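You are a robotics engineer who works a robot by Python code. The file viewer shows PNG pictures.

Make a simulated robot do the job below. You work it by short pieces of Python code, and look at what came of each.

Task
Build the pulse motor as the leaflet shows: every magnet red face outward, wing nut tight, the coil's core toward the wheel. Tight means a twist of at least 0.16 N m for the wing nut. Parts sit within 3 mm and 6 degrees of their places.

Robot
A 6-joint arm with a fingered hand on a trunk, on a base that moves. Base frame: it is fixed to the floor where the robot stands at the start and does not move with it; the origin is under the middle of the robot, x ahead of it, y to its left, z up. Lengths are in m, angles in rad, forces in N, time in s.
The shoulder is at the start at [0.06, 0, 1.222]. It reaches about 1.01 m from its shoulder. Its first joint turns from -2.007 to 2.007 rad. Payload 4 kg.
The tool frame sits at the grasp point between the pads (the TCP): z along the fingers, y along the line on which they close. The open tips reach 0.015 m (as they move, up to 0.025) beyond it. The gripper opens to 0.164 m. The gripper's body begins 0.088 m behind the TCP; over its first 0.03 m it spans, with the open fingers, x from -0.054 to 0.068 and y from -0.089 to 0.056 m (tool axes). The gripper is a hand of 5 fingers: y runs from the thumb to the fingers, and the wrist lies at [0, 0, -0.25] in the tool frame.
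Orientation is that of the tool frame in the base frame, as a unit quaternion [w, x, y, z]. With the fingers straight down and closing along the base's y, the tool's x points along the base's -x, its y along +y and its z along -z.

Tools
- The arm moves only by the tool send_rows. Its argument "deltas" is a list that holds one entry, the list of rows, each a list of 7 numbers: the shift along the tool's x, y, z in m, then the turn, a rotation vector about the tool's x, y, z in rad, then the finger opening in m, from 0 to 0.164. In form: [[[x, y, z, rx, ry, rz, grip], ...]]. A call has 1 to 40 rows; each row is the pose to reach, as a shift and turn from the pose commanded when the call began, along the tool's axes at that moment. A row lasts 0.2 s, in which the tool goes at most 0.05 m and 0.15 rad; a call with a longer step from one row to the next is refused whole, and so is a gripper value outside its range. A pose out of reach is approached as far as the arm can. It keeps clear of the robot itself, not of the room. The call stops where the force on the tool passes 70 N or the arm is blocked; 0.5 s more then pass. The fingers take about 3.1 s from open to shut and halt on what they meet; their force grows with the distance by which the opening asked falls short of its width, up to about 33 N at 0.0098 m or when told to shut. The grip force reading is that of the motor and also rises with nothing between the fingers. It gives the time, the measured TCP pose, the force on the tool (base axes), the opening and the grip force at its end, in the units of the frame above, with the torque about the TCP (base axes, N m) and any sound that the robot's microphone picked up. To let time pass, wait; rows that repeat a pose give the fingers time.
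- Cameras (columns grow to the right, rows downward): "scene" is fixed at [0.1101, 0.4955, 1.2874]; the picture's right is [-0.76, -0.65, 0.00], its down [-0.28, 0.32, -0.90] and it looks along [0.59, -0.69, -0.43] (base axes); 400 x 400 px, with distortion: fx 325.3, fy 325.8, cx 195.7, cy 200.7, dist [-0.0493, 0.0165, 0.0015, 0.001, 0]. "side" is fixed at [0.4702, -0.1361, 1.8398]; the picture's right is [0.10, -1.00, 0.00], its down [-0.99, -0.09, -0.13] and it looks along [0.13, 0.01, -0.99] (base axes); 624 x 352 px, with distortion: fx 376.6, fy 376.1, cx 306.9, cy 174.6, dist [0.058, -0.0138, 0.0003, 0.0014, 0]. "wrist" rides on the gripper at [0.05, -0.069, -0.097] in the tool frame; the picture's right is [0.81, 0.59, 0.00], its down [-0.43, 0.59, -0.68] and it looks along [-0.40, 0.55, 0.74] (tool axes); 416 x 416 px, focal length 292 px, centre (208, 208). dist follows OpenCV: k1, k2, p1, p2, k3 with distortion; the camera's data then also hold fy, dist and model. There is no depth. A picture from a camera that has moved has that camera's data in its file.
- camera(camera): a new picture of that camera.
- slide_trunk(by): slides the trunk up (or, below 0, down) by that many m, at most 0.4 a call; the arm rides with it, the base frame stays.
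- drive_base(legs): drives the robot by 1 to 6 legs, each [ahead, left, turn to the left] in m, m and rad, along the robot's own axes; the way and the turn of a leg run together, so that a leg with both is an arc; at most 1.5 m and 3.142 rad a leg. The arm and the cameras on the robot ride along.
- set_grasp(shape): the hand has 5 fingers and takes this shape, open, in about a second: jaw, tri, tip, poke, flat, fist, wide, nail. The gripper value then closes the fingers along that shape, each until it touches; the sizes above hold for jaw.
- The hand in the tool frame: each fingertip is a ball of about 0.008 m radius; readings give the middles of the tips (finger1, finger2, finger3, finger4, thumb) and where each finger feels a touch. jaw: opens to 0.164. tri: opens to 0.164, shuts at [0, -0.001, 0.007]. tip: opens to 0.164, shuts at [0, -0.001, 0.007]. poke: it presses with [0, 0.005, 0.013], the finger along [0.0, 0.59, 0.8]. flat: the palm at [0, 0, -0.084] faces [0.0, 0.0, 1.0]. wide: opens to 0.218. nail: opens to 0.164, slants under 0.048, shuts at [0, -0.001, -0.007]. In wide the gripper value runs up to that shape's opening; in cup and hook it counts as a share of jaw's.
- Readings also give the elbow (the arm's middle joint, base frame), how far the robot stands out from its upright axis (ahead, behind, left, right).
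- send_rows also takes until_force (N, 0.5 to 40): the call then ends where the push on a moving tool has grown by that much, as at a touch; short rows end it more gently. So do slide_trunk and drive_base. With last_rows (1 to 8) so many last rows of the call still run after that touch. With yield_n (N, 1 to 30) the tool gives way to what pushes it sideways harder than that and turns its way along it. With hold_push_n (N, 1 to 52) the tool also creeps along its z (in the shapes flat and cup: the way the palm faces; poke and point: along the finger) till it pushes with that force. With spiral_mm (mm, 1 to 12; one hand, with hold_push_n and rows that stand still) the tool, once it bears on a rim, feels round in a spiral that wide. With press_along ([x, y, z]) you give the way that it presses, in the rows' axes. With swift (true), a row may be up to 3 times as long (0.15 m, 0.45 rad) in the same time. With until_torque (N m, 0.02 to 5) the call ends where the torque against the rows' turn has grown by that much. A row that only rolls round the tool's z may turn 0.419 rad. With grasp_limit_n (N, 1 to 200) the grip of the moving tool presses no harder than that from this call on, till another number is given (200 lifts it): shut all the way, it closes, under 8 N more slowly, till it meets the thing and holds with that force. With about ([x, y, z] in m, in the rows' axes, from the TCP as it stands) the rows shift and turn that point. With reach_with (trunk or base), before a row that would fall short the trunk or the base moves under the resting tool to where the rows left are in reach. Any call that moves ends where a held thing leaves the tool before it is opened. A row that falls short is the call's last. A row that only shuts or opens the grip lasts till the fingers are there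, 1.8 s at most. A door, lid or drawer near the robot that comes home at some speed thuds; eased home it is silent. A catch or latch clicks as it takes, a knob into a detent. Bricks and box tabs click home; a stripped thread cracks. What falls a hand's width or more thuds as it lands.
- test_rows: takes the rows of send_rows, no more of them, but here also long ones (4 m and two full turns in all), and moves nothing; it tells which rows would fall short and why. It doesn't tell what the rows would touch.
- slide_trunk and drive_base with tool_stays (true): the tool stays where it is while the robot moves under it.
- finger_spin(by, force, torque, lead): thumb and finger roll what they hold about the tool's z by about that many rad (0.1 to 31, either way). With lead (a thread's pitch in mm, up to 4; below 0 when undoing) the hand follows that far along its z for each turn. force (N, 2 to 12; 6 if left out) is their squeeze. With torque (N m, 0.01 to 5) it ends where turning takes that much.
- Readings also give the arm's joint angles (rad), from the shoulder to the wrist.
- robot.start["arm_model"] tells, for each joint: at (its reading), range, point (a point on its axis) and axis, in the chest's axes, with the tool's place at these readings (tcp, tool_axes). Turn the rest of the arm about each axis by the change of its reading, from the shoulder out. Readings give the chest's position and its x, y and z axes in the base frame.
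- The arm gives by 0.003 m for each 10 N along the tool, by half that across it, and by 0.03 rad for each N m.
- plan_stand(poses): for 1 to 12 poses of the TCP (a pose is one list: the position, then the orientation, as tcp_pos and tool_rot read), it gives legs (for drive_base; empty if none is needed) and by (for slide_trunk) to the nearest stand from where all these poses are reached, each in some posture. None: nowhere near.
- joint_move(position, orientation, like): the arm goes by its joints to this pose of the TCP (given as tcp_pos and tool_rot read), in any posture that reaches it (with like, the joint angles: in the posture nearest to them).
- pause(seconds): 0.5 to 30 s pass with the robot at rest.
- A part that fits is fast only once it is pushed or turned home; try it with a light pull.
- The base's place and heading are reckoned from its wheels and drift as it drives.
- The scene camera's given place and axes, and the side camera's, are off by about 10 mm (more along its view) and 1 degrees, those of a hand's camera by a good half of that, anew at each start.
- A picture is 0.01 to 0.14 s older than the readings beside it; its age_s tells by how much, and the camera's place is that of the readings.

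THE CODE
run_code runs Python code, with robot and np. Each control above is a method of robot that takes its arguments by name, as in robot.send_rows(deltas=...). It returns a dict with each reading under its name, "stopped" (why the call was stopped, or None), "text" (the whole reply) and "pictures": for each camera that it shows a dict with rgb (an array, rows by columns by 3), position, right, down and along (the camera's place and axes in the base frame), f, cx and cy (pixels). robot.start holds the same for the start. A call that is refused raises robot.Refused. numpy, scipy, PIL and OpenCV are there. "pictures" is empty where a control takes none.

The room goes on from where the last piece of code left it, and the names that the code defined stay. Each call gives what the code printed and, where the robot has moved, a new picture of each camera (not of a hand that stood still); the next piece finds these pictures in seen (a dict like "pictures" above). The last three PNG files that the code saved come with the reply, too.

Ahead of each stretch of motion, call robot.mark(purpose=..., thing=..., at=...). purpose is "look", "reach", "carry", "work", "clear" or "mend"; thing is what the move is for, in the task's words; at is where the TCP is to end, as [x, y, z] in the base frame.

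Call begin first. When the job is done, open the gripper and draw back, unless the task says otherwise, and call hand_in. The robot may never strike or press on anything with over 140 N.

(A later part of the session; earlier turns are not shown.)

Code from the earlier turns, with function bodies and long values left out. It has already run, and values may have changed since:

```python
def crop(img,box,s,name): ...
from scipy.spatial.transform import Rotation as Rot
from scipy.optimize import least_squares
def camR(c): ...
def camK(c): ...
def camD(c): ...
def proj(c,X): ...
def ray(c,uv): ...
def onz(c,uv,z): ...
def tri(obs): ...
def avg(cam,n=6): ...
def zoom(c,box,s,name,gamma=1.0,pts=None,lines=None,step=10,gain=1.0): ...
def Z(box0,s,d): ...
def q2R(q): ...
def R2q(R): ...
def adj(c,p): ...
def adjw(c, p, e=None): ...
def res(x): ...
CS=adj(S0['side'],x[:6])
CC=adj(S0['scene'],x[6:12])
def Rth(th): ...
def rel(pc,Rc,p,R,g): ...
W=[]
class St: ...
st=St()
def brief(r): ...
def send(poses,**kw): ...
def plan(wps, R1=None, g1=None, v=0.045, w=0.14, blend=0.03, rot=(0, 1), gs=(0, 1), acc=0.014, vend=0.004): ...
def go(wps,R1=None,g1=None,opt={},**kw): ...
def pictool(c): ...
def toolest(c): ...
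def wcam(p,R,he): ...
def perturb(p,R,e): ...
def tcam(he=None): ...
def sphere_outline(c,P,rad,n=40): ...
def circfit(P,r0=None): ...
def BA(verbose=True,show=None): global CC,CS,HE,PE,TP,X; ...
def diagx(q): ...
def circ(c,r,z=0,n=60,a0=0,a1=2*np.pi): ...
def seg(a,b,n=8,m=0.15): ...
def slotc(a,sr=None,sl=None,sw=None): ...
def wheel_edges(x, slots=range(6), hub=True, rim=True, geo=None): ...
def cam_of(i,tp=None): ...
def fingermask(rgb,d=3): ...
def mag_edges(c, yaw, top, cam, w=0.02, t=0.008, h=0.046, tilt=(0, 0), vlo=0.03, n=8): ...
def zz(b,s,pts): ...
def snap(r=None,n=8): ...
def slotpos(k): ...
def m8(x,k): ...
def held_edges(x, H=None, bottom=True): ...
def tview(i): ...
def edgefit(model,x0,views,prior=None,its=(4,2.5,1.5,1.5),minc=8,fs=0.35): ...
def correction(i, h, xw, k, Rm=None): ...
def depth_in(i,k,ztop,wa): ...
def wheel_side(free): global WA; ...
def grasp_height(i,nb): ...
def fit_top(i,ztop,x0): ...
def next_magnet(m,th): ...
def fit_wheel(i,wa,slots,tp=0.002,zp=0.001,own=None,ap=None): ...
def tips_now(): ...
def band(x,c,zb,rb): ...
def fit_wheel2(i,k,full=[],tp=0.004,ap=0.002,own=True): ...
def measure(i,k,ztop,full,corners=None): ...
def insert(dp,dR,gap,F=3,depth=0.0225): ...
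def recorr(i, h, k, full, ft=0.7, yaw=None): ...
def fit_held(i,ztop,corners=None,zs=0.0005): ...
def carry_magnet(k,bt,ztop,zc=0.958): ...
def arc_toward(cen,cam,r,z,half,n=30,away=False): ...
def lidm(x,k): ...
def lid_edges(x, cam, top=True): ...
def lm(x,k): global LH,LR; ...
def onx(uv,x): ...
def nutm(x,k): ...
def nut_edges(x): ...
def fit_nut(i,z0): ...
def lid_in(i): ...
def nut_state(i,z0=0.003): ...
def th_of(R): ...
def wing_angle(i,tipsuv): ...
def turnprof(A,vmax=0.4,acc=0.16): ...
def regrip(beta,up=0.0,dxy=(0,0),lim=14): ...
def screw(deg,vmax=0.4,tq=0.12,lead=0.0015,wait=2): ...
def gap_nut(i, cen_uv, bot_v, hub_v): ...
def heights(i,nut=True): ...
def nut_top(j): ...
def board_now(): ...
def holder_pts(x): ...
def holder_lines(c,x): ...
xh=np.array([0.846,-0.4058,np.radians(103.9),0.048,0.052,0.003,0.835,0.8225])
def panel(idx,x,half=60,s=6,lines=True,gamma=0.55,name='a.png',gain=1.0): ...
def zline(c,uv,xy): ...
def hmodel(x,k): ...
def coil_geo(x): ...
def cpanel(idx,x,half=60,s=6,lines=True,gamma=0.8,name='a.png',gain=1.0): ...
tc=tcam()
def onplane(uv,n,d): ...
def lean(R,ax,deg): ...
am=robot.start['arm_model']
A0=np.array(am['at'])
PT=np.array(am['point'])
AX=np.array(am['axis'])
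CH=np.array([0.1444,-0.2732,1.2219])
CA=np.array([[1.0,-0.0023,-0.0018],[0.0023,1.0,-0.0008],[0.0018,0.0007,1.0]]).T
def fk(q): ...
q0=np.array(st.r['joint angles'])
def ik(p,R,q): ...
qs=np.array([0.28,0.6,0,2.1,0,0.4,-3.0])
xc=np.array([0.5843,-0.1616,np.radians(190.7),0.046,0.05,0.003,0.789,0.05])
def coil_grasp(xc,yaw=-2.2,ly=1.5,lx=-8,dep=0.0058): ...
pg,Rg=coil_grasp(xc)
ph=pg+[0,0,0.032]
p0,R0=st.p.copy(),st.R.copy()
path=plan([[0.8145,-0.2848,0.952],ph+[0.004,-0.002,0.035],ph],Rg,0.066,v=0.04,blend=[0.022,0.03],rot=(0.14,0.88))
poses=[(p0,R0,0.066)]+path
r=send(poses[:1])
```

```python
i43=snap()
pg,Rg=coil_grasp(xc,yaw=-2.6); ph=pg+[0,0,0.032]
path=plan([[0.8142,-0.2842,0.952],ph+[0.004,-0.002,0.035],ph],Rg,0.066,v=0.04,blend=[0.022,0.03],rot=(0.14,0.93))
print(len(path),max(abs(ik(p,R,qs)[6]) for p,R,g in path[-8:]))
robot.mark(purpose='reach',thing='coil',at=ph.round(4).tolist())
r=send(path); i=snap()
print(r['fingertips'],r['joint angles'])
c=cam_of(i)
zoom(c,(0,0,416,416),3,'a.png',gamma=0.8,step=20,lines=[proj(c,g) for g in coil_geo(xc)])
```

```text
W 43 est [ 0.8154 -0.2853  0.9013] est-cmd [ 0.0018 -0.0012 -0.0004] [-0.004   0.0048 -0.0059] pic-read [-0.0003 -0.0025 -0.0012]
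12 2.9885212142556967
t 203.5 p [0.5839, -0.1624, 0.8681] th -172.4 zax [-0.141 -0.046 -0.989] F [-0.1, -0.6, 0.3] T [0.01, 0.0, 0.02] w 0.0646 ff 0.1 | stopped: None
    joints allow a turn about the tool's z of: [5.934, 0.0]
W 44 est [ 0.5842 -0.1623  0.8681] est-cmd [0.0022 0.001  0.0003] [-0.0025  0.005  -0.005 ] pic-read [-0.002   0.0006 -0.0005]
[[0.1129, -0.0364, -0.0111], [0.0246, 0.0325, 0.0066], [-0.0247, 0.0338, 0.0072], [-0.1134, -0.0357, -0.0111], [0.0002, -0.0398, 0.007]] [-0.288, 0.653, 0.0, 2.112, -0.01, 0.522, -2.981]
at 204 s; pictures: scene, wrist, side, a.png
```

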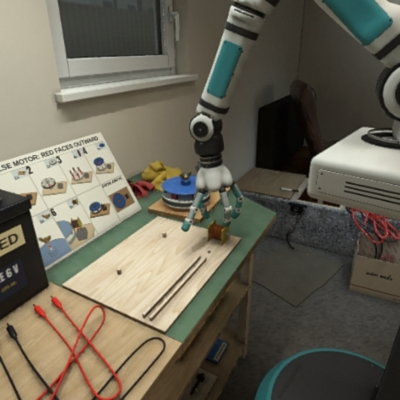

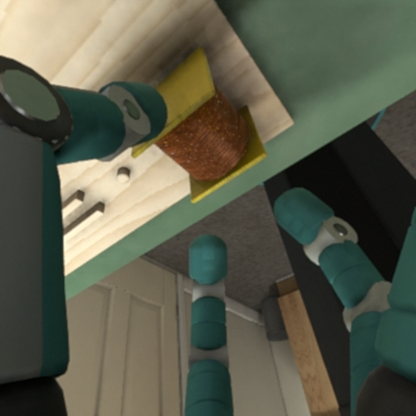

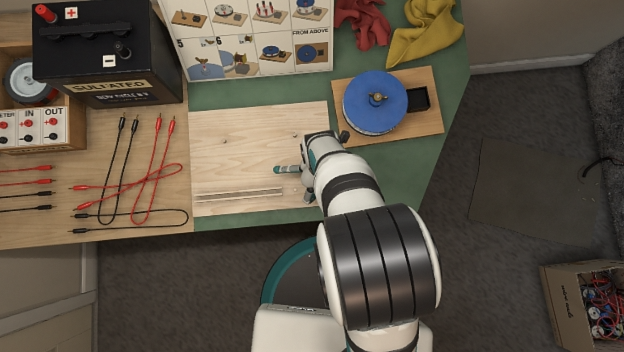

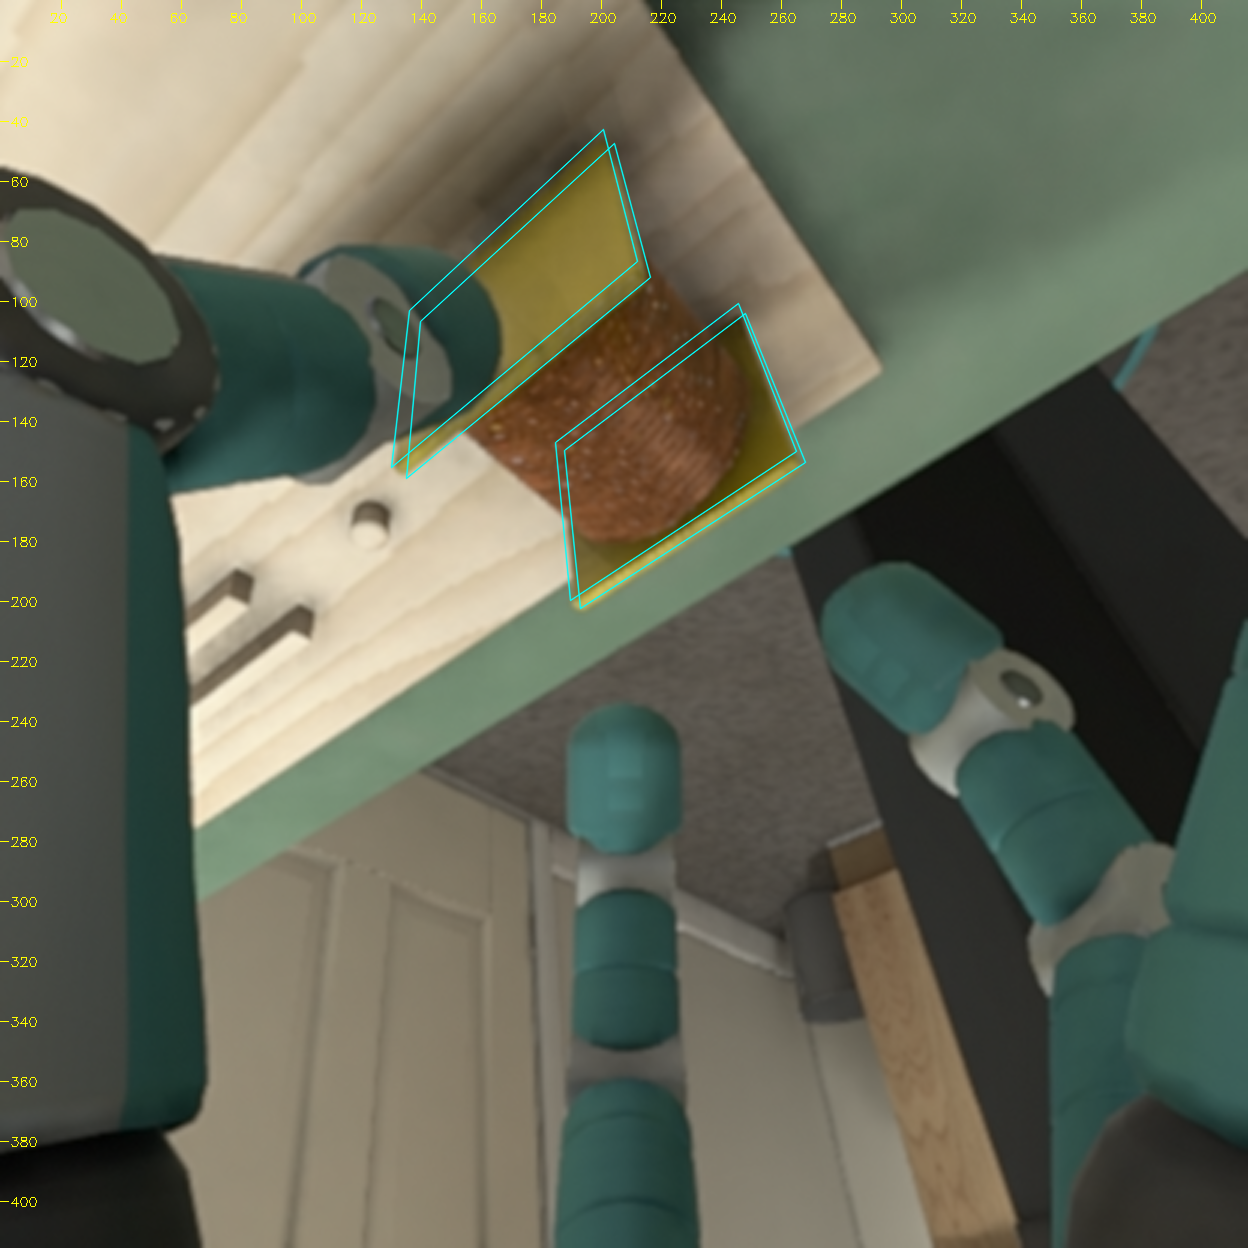

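```python
def cedges(x,which):
    g=coil_geo(x)  # 0 front outer,1 front inner,2 back inner,3 back outer ; pts: (+v,0),(+v,1),(-v,1),(-v,0)
    return [(seg(g[a][b],g[a][b+1] if b<4 else g[a][0],n,m),0) for a,b,n,m in which]
print(np.round(proj(cam_of(44),coil_geo(xc)[3][:4]),0))
v44=cam_of(44); v44['mask']=fingermask(v44['rgb']); v44['mask'][80:160,100:170]=False
sel={0:[(3,0,10,0.15),(3,3,12,0.1),(2,1,16,0.08),(0,1,16,0.08),(1,0,8,0.2),(1,2,4,0.3)],
     1:[(0,2,10,0.15),(0,3,20,0.05),(1,1,20,0.05),(3,1,20,0.05)],
     2:[(0,2,10,0.15),(0,3,20,0.05),(1,1,20,0.05)]}
v31=cam_of(31); v31['mask']=np.ones((416,416),bool); v31['mask'][100:,28:140]=False
v32=cam_of(32)
def pri(x): return np.r_[(x[6]-0.789)/0.001,(x[7]-x[4])/0.0003,(x[5]-0.003)/0.0001,(x[4]-0.05)/0.002]
xf=edgefit(lambda x,k:cedges(x,sel[k]),xc,[v44,v31,v32],prior=pri,its=(2.5,1.5,1.5),minc=5)
print(xf.round(5),np.degrees(xf[2]))
xf1=edgefit(lambda x,k:cedges(x,sel[k]),xc,[v44],prior=lambda x:np.r_[pri(x),(x[6]-0.789)/0.0001],its=(2.5,1.5,1.5),minc=5)
print(xf1.round(5),np.degrees(xf1[2]))
zoom(v44,(115,30,285,215),7,'a.png',gamma=0.8,lines=[proj(v44,g) for g in coil_geo(xf1)])
S=dict(CS,rgb=avg('side',10)['rgb']); C=dict(CC,rgb=avg('scene',10)['rgb'])
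zoom(S,(325,55,455,155),10,'b.png',gamma=0.7,lines=holder_lines(S,xh)+[proj(S,circ((0.8162,-0.2855),0.0845,0.868))])
zoom(C,(140,160,250,260),10,'c.png',gamma=0.8)
```

```text
[[201.  43.]
 [212.  87.]
 [130. 155.]
 [136. 103.]]
  edges 82 of 186 med|r| 0.24
[ 0.584  -0.1615  3.3257  0.0463  0.0495  0.003   0.7899  0.0495] 190.55019634055063
  edges 50 of 66 med|r| 0.12
[ 0.5847 -0.1622  3.3188  0.0443  0.0488  0.003   0.789   0.0487] 190.15292453122632
at 204 s; pictures: a.png, b.png, c.png
```

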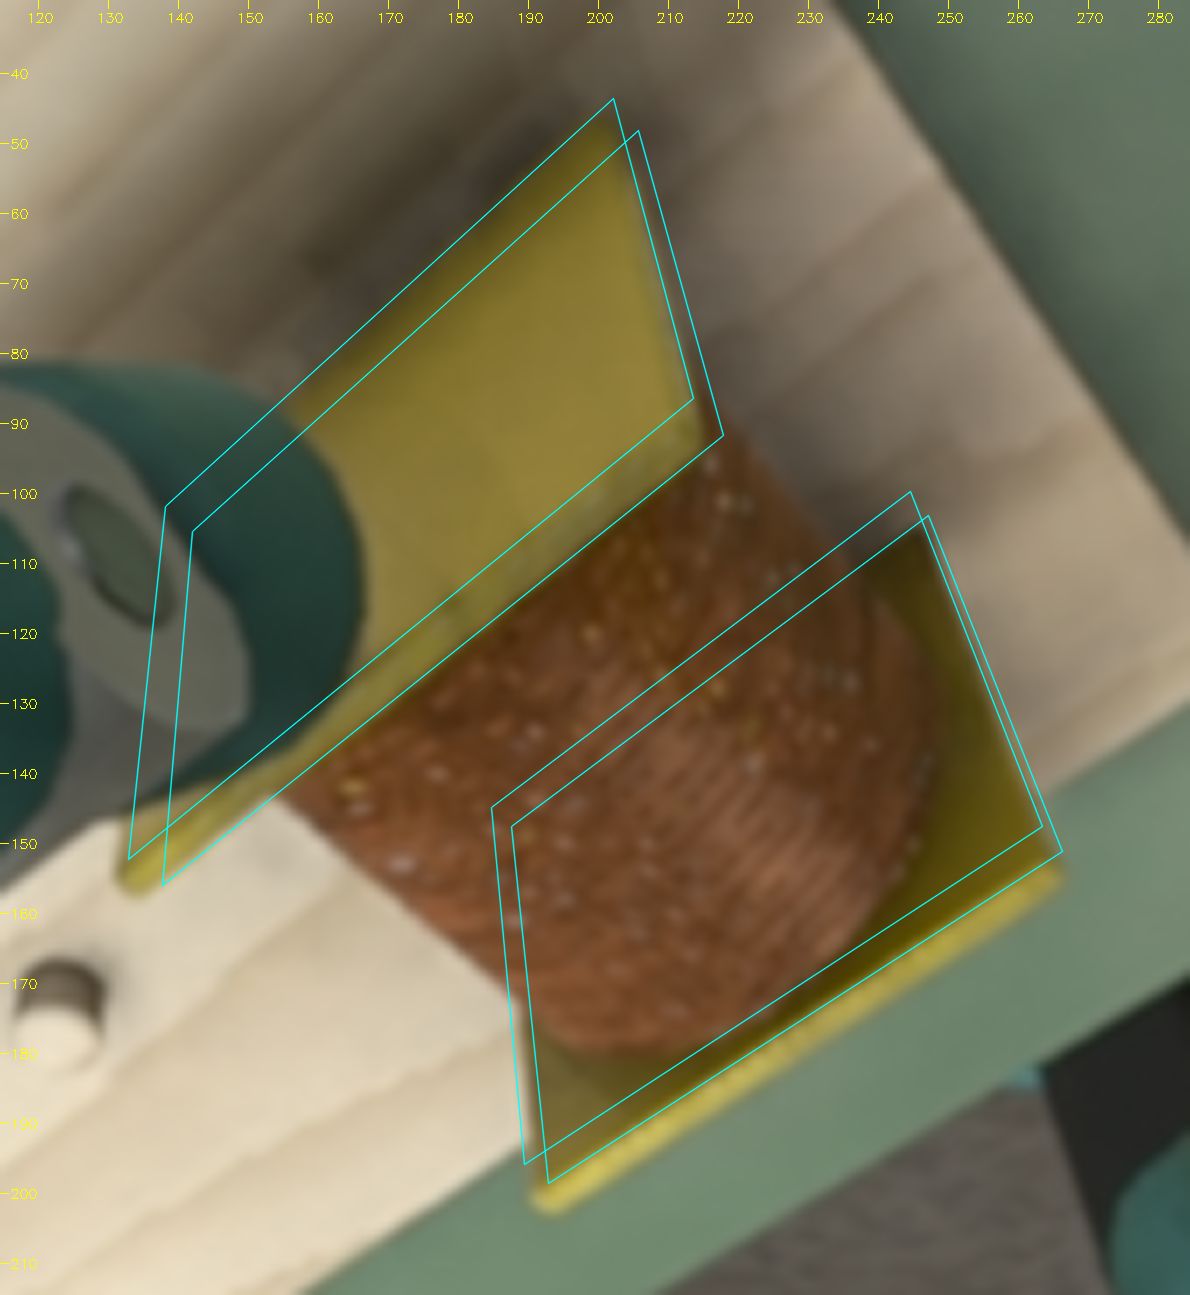

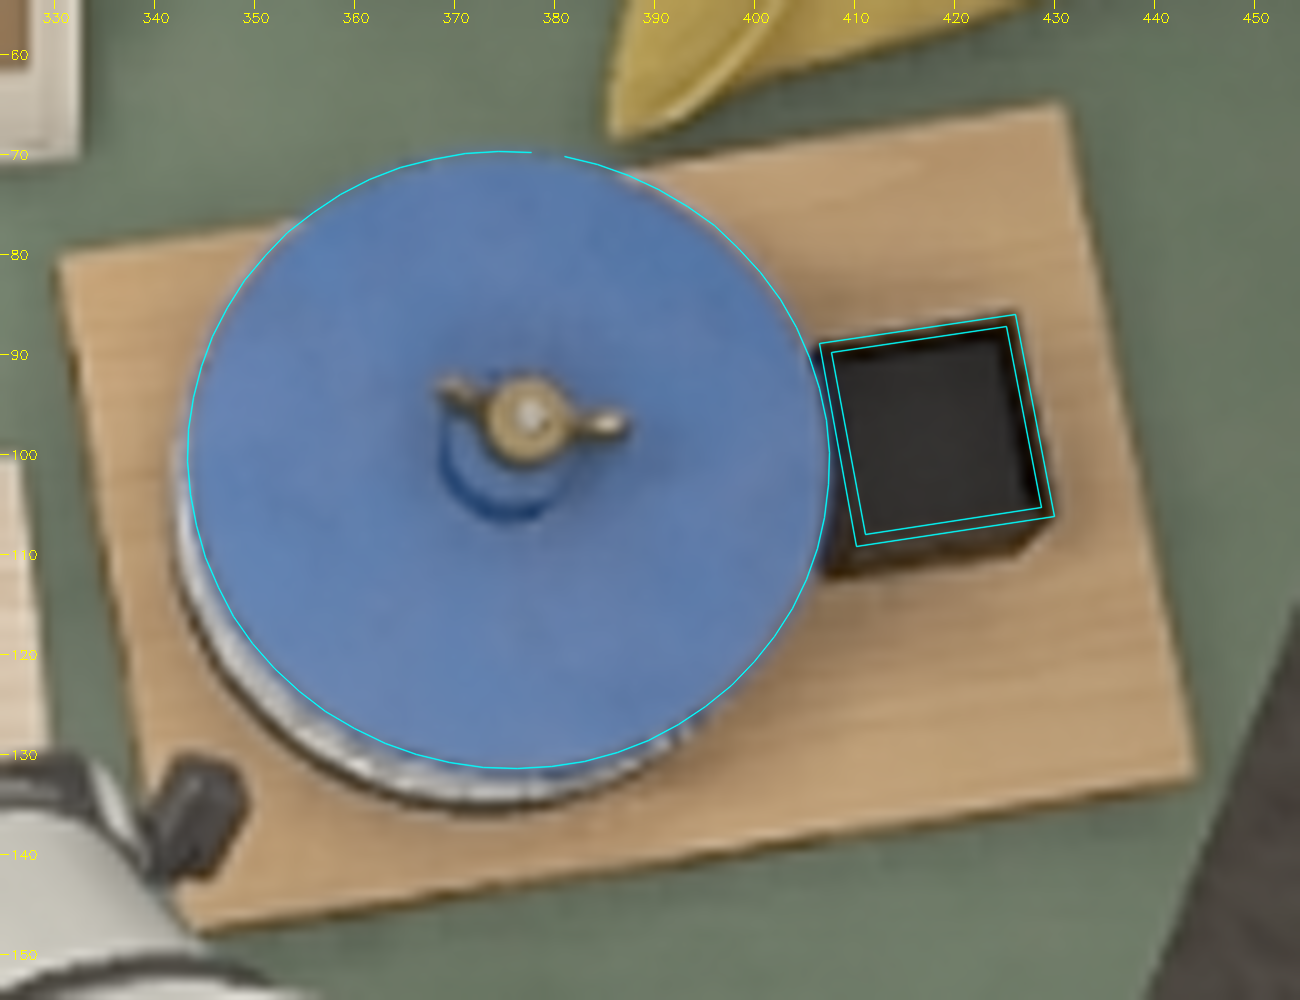

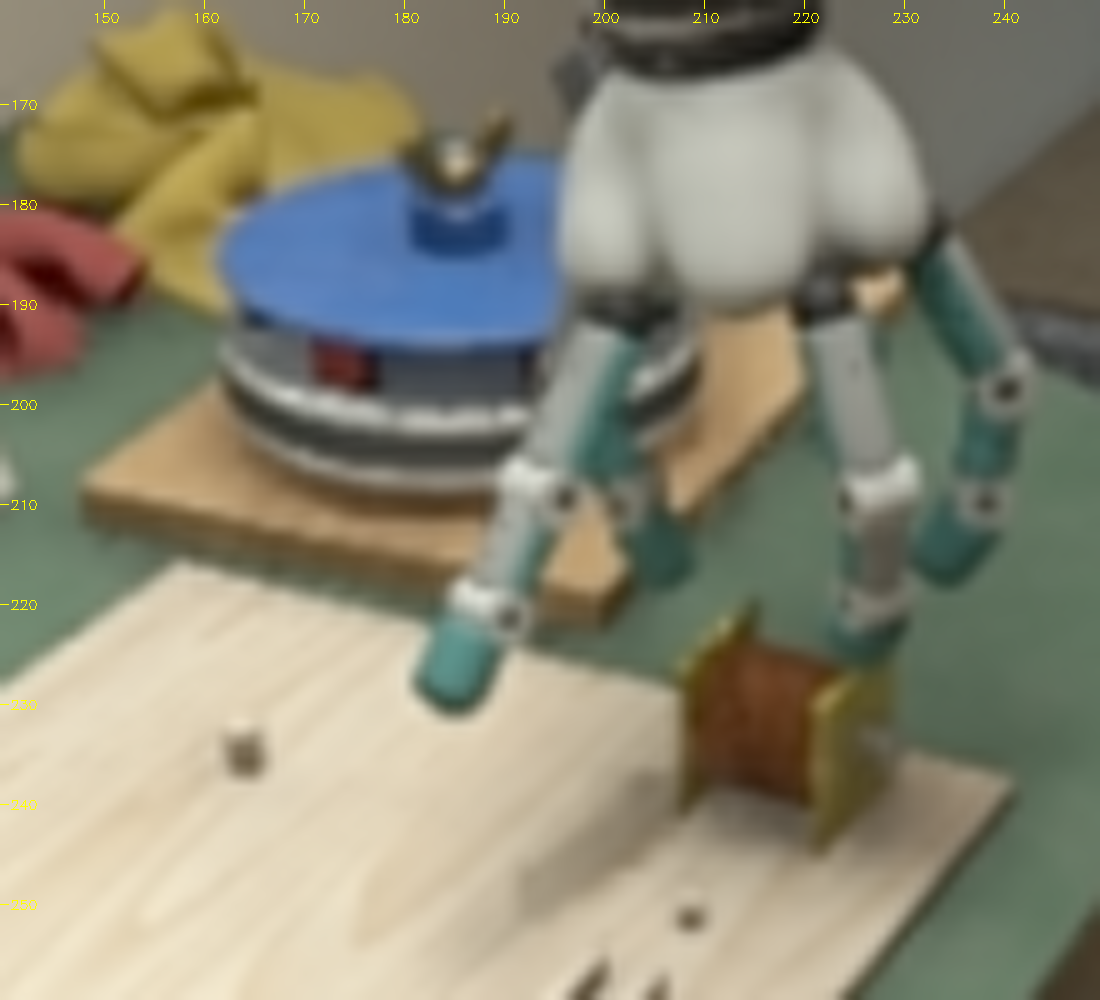

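```python
xc=np.array([0.5842,-0.1617,np.radians(190.55),0.046,0.0497,0.003,0.7894,0.0497])
pg,Rg=coil_grasp(xc,yaw=-2.45,dep=0.006)
tgt=pg-np.array([0.0014,0.0005,0.0])
robot.mark(purpose='reach',thing='coil',at=pg.round(4).tolist())
r=go([tgt],Rg,0.066,v=0.02,opt=dict(until_force=4)); i=snap()
p,R=toolest(W[i]); print('off',p-pg)
def in_coil(P,xc):
    a=xc[2]; M=np.array([[np.cos(a),np.sin(a),0],[-np.sin(a),np.cos(a),0],[0,0,1]]); return (np.array(P)-[xc[0],xc[1],xc[6]+xc[7]])@M.T
print(in_coil(p+W[i]['tips']@R.T,xc).round(4))
c=cam_of(i)
zoom(c,(80,20,340,300),4,'a.png',gamma=0.8,step=20,lines=[proj(c,g) for g in coil_geo(xc)])
```

```text
t 205.3 p [0.5836, -0.1642, 0.8367] th -172.4 zax [-0.137 -0.047 -0.989] F [-0.9, 0.8, 0.6] T [-0.03, 0.03, 0.0] w 0.0646 ff 0.1 | stopped: None
    joints allow a turn about the tool's z of: [5.934, 0.0]
W 45 est [ 0.5838 -0.1635  0.8359] est-cmd [0.0034 0.0003 0.0002] [-0.0022  0.0048 -0.0056] pic-read [-0.0021  0.0017 -0.0021]
off [ 0.002  -0.0002  0.0002]
[[-0.0303  0.115   0.005 ]
 [ 0.0349  0.0247 -0.0044]
 [ 0.0339 -0.0246 -0.0061]
 [-0.0417 -0.1099 -0.0005]
 [-0.0376  0.0041 -0.0158]]
at 205 s; pictures: scene, wrist, side, a.png
```

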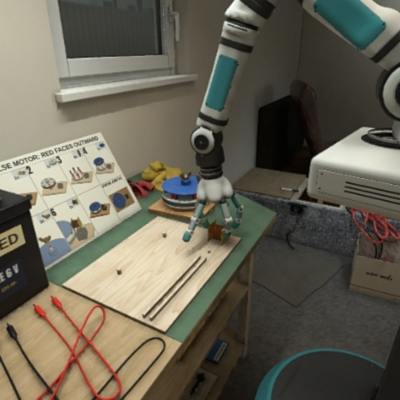

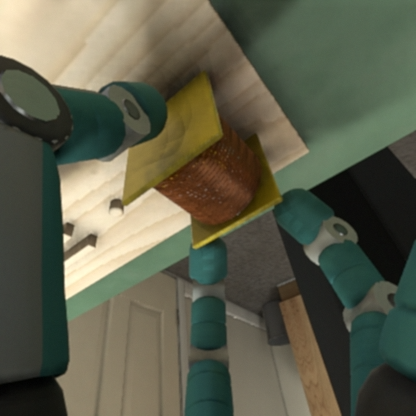

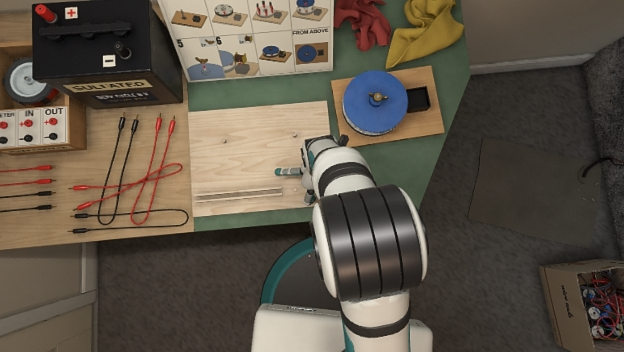

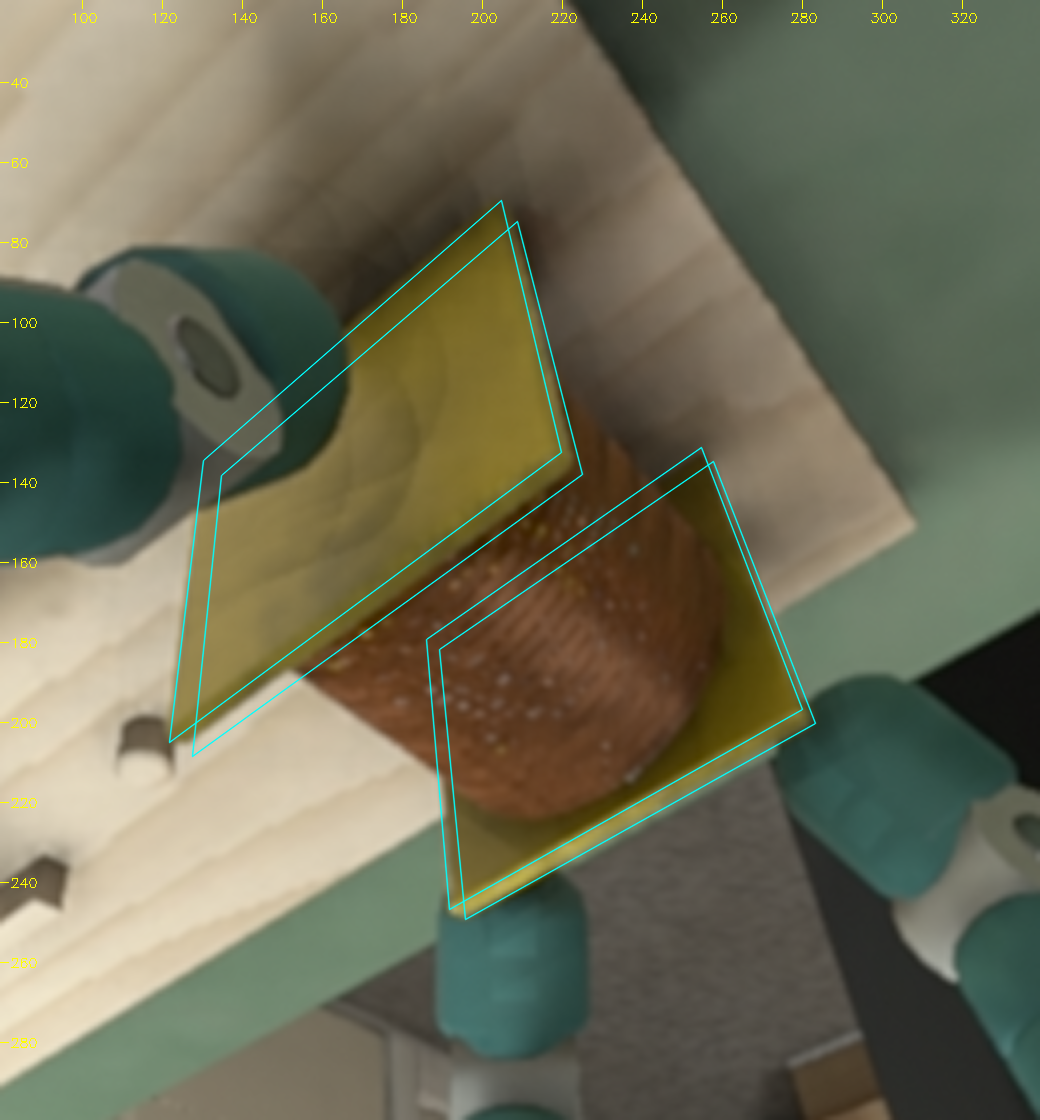

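```python
u=np.array([np.cos(xc[2]),np.sin(xc[2]),0])
t2=st.p+0.0028*u+[0,0,-0.0002]
r=send([(t2,st.R,0.062),(t2,st.R,0.0)],grasp_limit_n=18); i=snap()
p,R=toolest(W[i]); print('off',p-pg)
print(r['fingertips']); print([l for l in r['text'].split('\n') if l.startswith('touch')])
print(in_coil(p+W[i]['tips']@R.T,xc).round(4))
c=cam_of(i)
zoom(c,(80,20,340,300),4,'a.png',gamma=0.8,step=20,lines=[proj(c,g) for g in coil_geo(xc)])
```

```text
t 207.4 p [0.5797, -0.164, 0.8365] th -172.4 zax [-0.135 -0.046 -0.99 ] F [-0.4, 0.3, -0.8] T [0.06, -0.05, 0.04] w 0.0487 ff 18.0 | stopped: None
    touch: [-, [0.0127, 0.016, 0.0046], [-0.0131, 0.017, 0.005], -, [0.0003, -0.0311, 0.0068]]
    joints allow a turn about the tool's z of: [5.934, 0.0]
W 46 est [ 0.5803 -0.1638  0.8362] est-cmd [0.0026 0.0005 0.0008] [-0.0016  0.002  -0.0056] pic-read [-0.0014  0.0007 -0.001 ]
off [-0.0016 -0.0005  0.0006]
[[0.0986, -0.0317, 0.0017], [0.0138, 0.0227, 0.0063], [-0.0148, 0.0214, 0.0057], [-0.1016, -0.0327, -0.0008], [0.0008, -0.0357, 0.0064]]
['touch: [-, [0.0127, 0.016, 0.0046], [-0.0131, 0.017, 0.005], -, [0.0003, -0.0311, 0.0068]]']
[[-0.0221  0.1015 -0.0063]
 [ 0.0282  0.0141 -0.0055]
 [ 0.0255 -0.0144 -0.0059]
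 [-0.0331 -0.0984 -0.0095]
 [-0.0301  0.0041 -0.0142]]
at 207 s; pictures: scene, wrist, side, a.png
```

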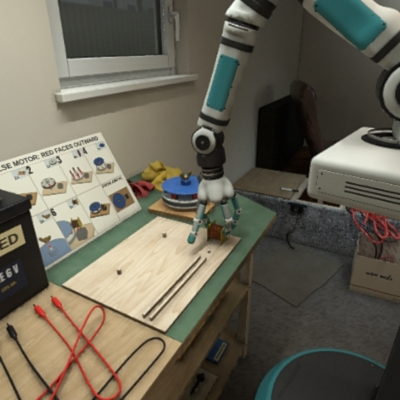

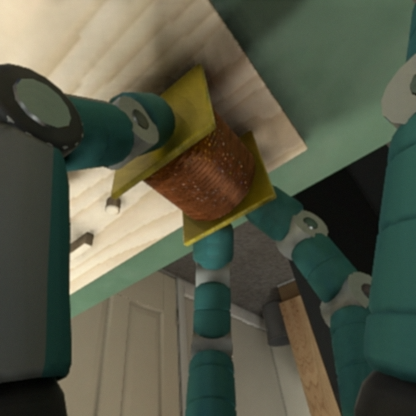

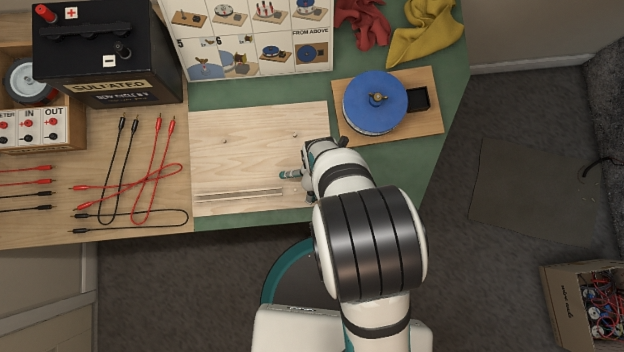

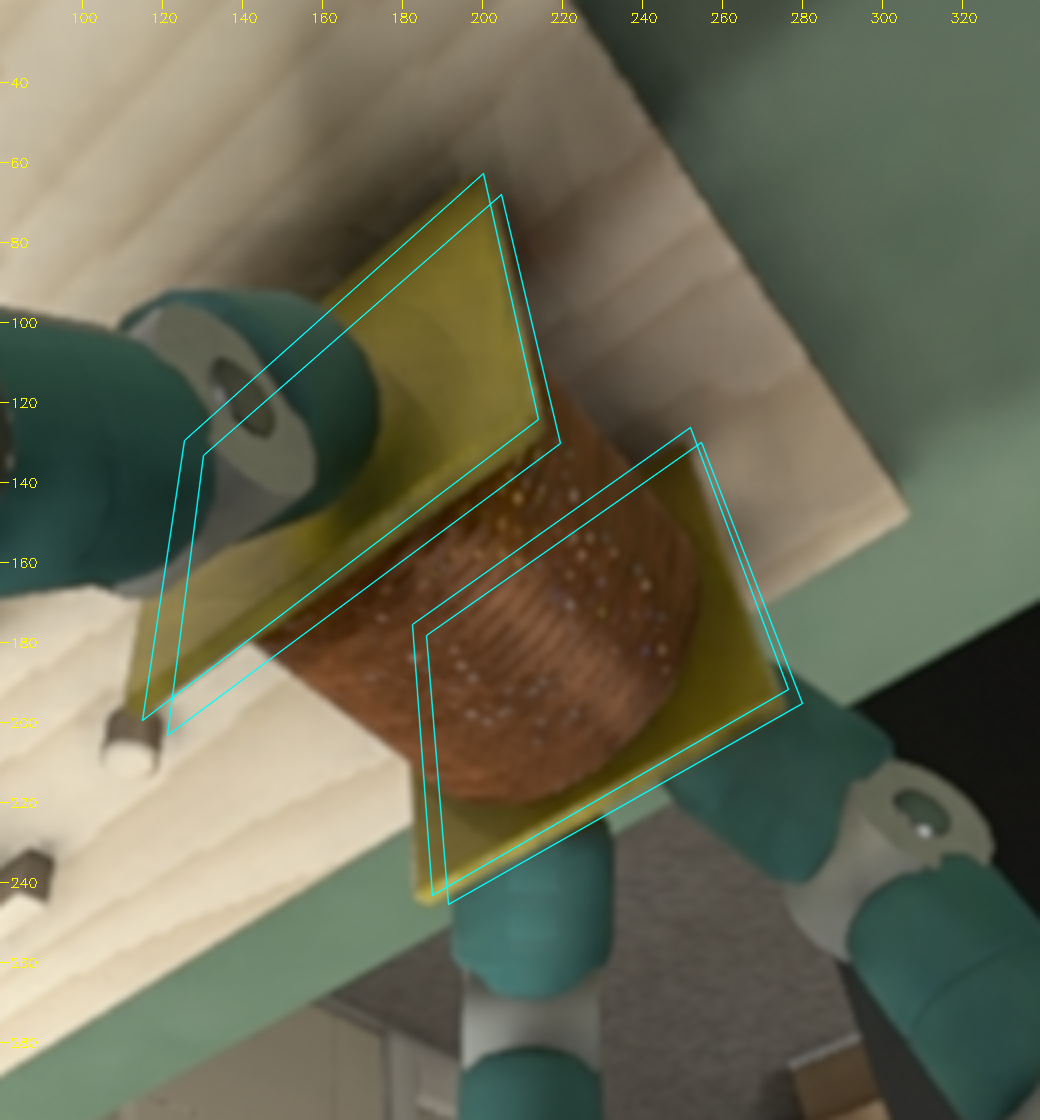

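```python
def cbox(dims):
    L,Wd,H,tf=dims  # coil frame: origin bottom centre, x core, y lateral, z up
    sq=lambda r:np.array([[r,s*Wd/2,h*H] for s,h in ((1,0),(1,1),(-1,1),(-1,0),(1,0))])
    return [sq(L/2),sq(L/2-tf),sq(-L/2+tf),sq(-L/2)]
def T_of(x,R0): return np.array(x[:3]),R0@Rot.from_rotvec(x[3:6]).as_matrix()
def part(a,b,t0,t1,n): t=np.linspace(t0,t1,n)[:,None]; return a*(1-t)+b*t
def cmodel(p,R,dims):
    g=[p+q@R.T for q in cbox(dims)]
    return [(part(g[3][0],g[3][3],0.06,0.5,12),0),   # back outer bottom
            (part(g[2][0],g[2][1],0.1,0.9,14),0),    # back right silhouette
            (part(g[3][3],g[3][2],0.72,0.95,8),0),   # back left silhouette
            (part(g[2][1],g[2][2],0.06,0.95,24),0),  # back top inner
            (part(g[0][0],g[0][1],0.1,0.92,14),0),   # front right silhouette
            (part(g[0][1],g[0][2],0.05,0.95,24),0),  # front top outer
            (part(g[1][3],g[1][2],0.62,0.95,8),0),   # front left silhouette
            (part(g[1][0],g[1][3],0.04,0.14,4),0)]   # front inner bottom
def yel(i):
    c=tview(i); a=c['rgb'].astype(float)
    y=(a[...,1]-a[...,2])/(a.sum(2)+15)*600-np.maximum(a[...,0]-1.15*a[...,1],0)/(a.sum(2)+15)*900-np.maximum(a[...,1]-a[...,0],0)/(a.sum(2)+15)*900
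    c['rgb']=np.repeat(np.clip(y,0,255)[...,None],3,2); return c
def Rz(a): return Rot.from_rotvec([0,0,a]).as_matrix()
def coil_tool(i,xc):
    p,R=toolest(W[i]); return R.T@(np.array([xc[0],xc[1],xc[6]])-p),R.T@Rz(xc[2])
zoom(yel(46),(90,40,310,270),5,'b.png')
dims=np.array([0.046,0.0497,0.0497,0.0025])
pc,Rc=coil_tool(45,xc)
f=edgefit(lambda x,k:cmodel(*T_of(x,Rc),[x[6],x[7],x[8],0.0025]),np.r_[pc,0,0,0,dims[:3]],[yel(45)],prior=lambda x:np.r_[(x[:3]-pc)/0.0006,x[3:6]/0.006,(x[7]-x[8])/0.0005],its=(3,2,1.5,1.5),minc=5)
print(f[:3]-pc,f[3:].round(5))
p1,R1=T_of(f,Rc); dims=np.r_[f[6:9],0.0025]
zoom(W[45],(100,50,310,270),6,'a.png',gamma=0.7,lines=[proj(tc,p1+q@R1.T) for q in cbox(dims)])
```

```text
edges 97 of 108 med|r| 0.27
[ 0.     -0.0002  0.0001] [-0.0047  0.0052 -0.0155  0.0469  0.0489  0.0493]
at 207 s; pictures: b.png, a.png
```

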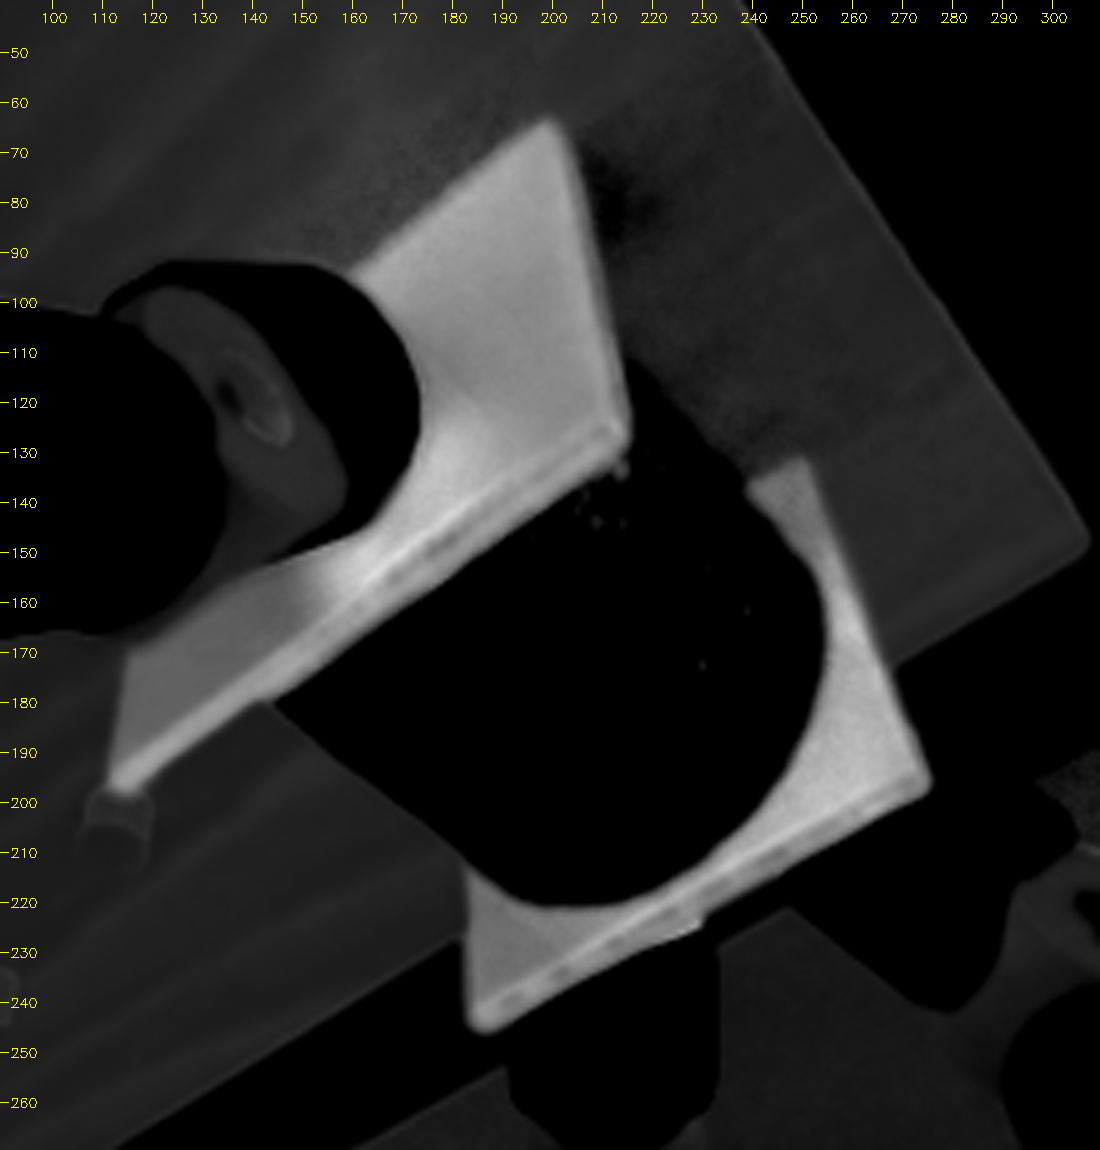

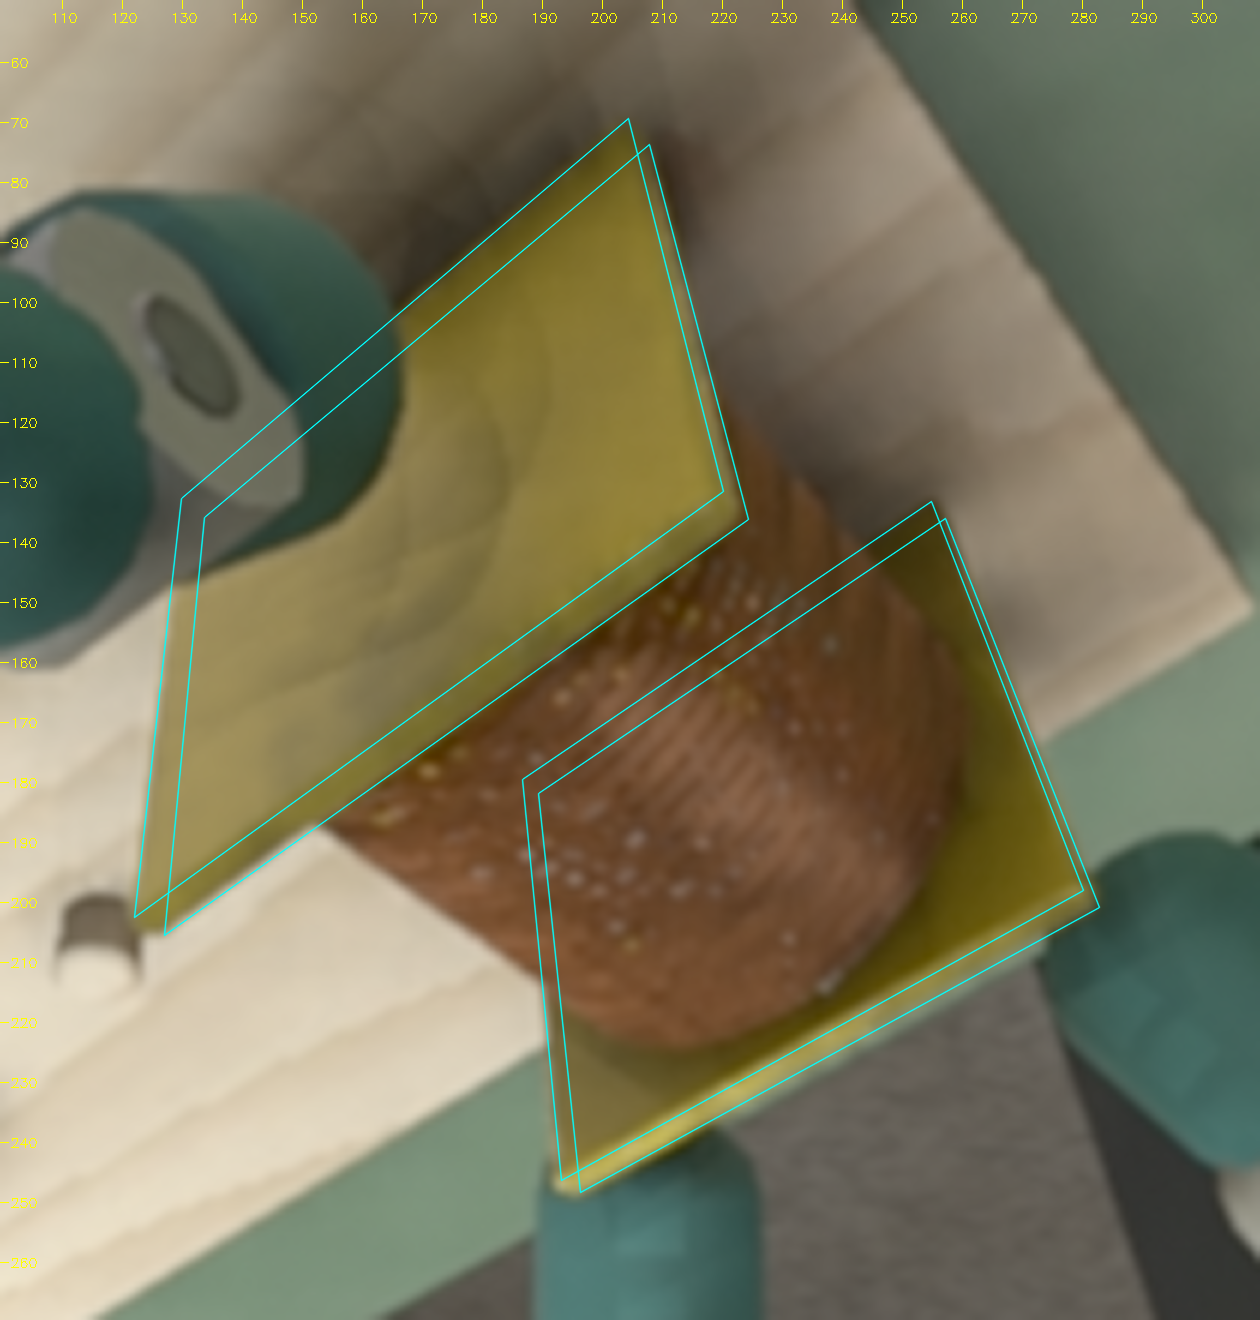

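```python
BV=0.001
def cmodel2(p,R,dims,cam=None):
    L,Wd,H,tf=dims; cp=(tc if cam is None else cam)['position']
    g=[p+(q+[0,0,BV])@R.T for q in cbox([L-2*BV,Wd-2*BV,H-2*BV,tf-2*BV])]
    cen=[g[0][:4].mean(0)]*2+[g[3][:4].mean(0)]*2
    E=[(3,0,3,0.06,0.5,12),(2,0,1,0.1,0.9,14),(3,3,2,0.74,0.95,8),(2,1,2,0.08,0.95,24),(0,0,1,0.1,0.92,14),(0,1,2,0.05,0.95,24),(1,3,2,0.64,0.95,8),(1,0,3,0.03,0.12,4)]
    out=[]
    for k,a,b,t0,t1,n in E:
        P=part(g[k][a],g[k][b],t0,t1,n); nn=np.cross(g[k][b]-g[k][a],P[0]-cp); nn/=np.linalg.norm(nn)
        if nn@(P[0]-cen[k])<0: nn=-nn
        out.append((P+BV*nn,0))
    return out
pc4,Rc4=coil_tool(44,xc)
def m2(x,k):
    d=[x[6],x[7],x[7],0.003]
    return cmodel2(*T_of(x,Rc),d)
f=edgefit(m2,np.r_[pc,0,0,0,0.047,0.05],[yel(45)],prior=lambda x:np.r_[(x[:3]-pc)/0.0006,x[3:6]/0.01],its=(3,2,1.5,1.5),minc=5)
print(f[:3]-pc,f[3:].round(5))
dims=np.array([f[6],f[7],f[7],0.003])
def coil_in(i,p0,R0,its=(6,4,2.5,1.5,1.5),sp=0.004,sr=0.05):
    f=edgefit(lambda x,k:cmodel2(*T_of(x,R0),dims),np.r_[p0,0,0,0],[yel(i)],prior=lambda x:np.r_[(x[:3]-p0)/sp,x[3:6]/sr],its=its,minc=5)
    return T_of(f,R0)
pk,Rk=coil_in(46,*coil_tool(46,xc))
p,R=toolest(W[46]); print('in tool',pk,'world',p+R@pk,'up',(R@Rk)[:,2].round(4),'head',np.degrees(np.arctan2(*(R@Rk)[1::-1,0])))
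print('tips in coil',((W[46]['tips']-pk)@Rk).round(4))
print('touch in coil',((np.array([[0.0127,0.016,0.0046],[-0.0131,0.017,0.005],[0.0003,-0.0311,0.0068]])-pk)@Rk).round(4))
zoom(W[46],(100,50,310,270),6,'a.png',gamma=0.7,lines=[proj(tc,P) for P,_ in cmodel2(pk,Rk,dims)])
```

```text
edges 98 of 108 med|r| 0.28
[-0.0002 -0.0004  0.    ] [-0.0081  0.0111 -0.0201  0.0476  0.0494]
  edges 90 of 108 med|r| 0.20
in tool [-0.0043 -0.0123  0.0447] world [ 0.5857 -0.1601  0.7901] up [-0.0073 -0.0225  0.9997] head -172.08534346913973
tips in coil [[-0.0255  0.1008  0.0445]
 [ 0.0288  0.0159  0.0441]
 [ 0.0273 -0.0127  0.0431]
 [-0.0273 -0.0992  0.0371]
 [-0.029   0.0034  0.0345]]
touch in coil [[ 0.0219  0.0147  0.0447]
 [ 0.0229 -0.011   0.0432]
 [-0.0244  0.0029  0.0348]]
at 207 s; pictures: a.png
```

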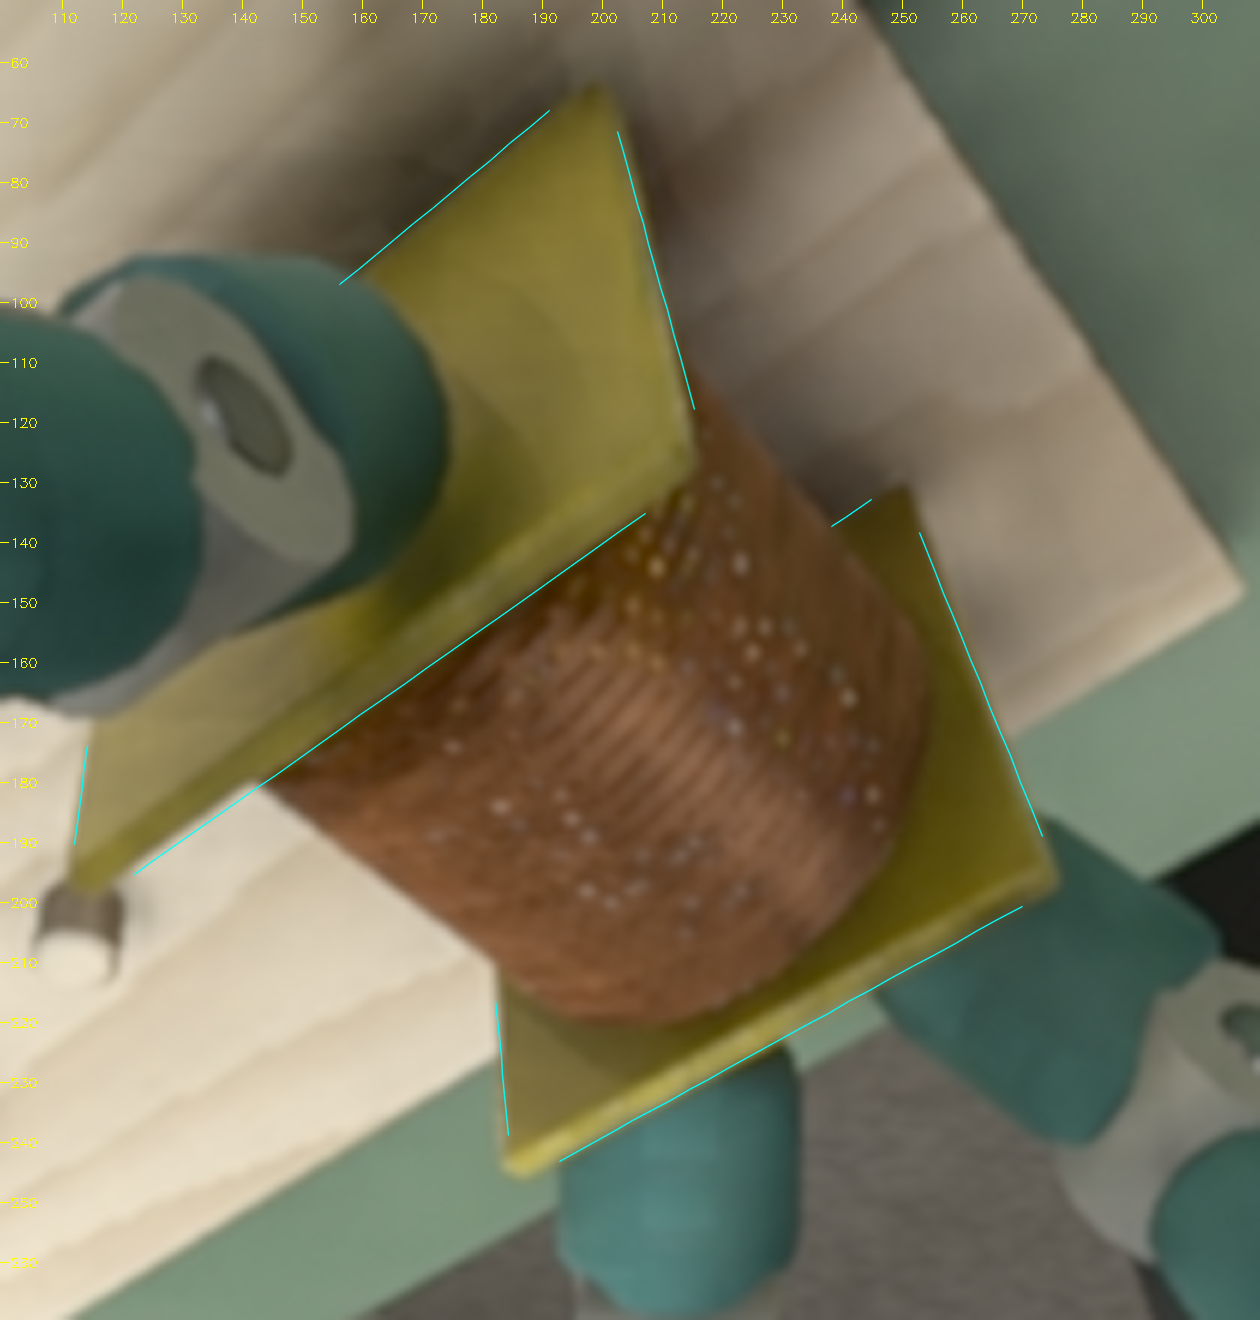

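```python
def sview(i,world=False):
    c=cam_of(i) if world else tview(i); return c
v44=cam_of(44); v45=cam_of(45)
m=np.ones((416,416),bool); m[78:150,95:170]=False; v44['mask']=m
m=np.ones((416,416),bool); m[78:150,95:170]=False; v45['mask']=m
for name,vs in (('rgb',[v44,v45]),('yel',[dict(v44,rgb=yel(44)['rgb']),dict(v45,rgb=yel(45)['rgb'])])):
    def m3(x,k):
        p=np.array([x[0],x[1],x[2]])+(x[7:10] if k else -x[7:10])
        return cmodel2(p,Rz(x[3]),[x[4],x[5],x[6],0.003],cam=vs[k])
    f=edgefit(m3,[0.5842,-0.1617,0.7894,np.radians(190.3),0.0468,0.0497,0.0497,0,0,0],vs,prior=lambda x:np.r_[(x[2]-0.7894)/0.0006,x[7:10]/0.0004],its=(2,1.5,1.5),minc=4)
    print(name,f.round(5),np.degrees(f[3]))
    if name=='rgb':
        zoom(v45,(100,50,310,270),6,'a.png',gamma=0.7,lines=[proj(v45,P) for P,_ in m3(f,1)])
        zoom(v44,(115,30,285,215),7,'b.png',gamma=0.7,lines=[proj(v44,P) for P,_ in m3(f,0)])
```

```text
edges 185 of 216 med|r| 0.15
rgb [ 0.5843 -0.1617  0.7894  3.3125  0.047   0.0489  0.0501  0.0007 -0.0003  0.0002] 189.79269951316704
  edges 178 of 216 med|r| 0.21
yel [ 0.5842 -0.1615  0.7894  3.3196  0.0469  0.0485  0.0503  0.0006 -0.0003 -0.0001] 190.20052787590345
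at 207 s; pictures: a.png, b.png
```

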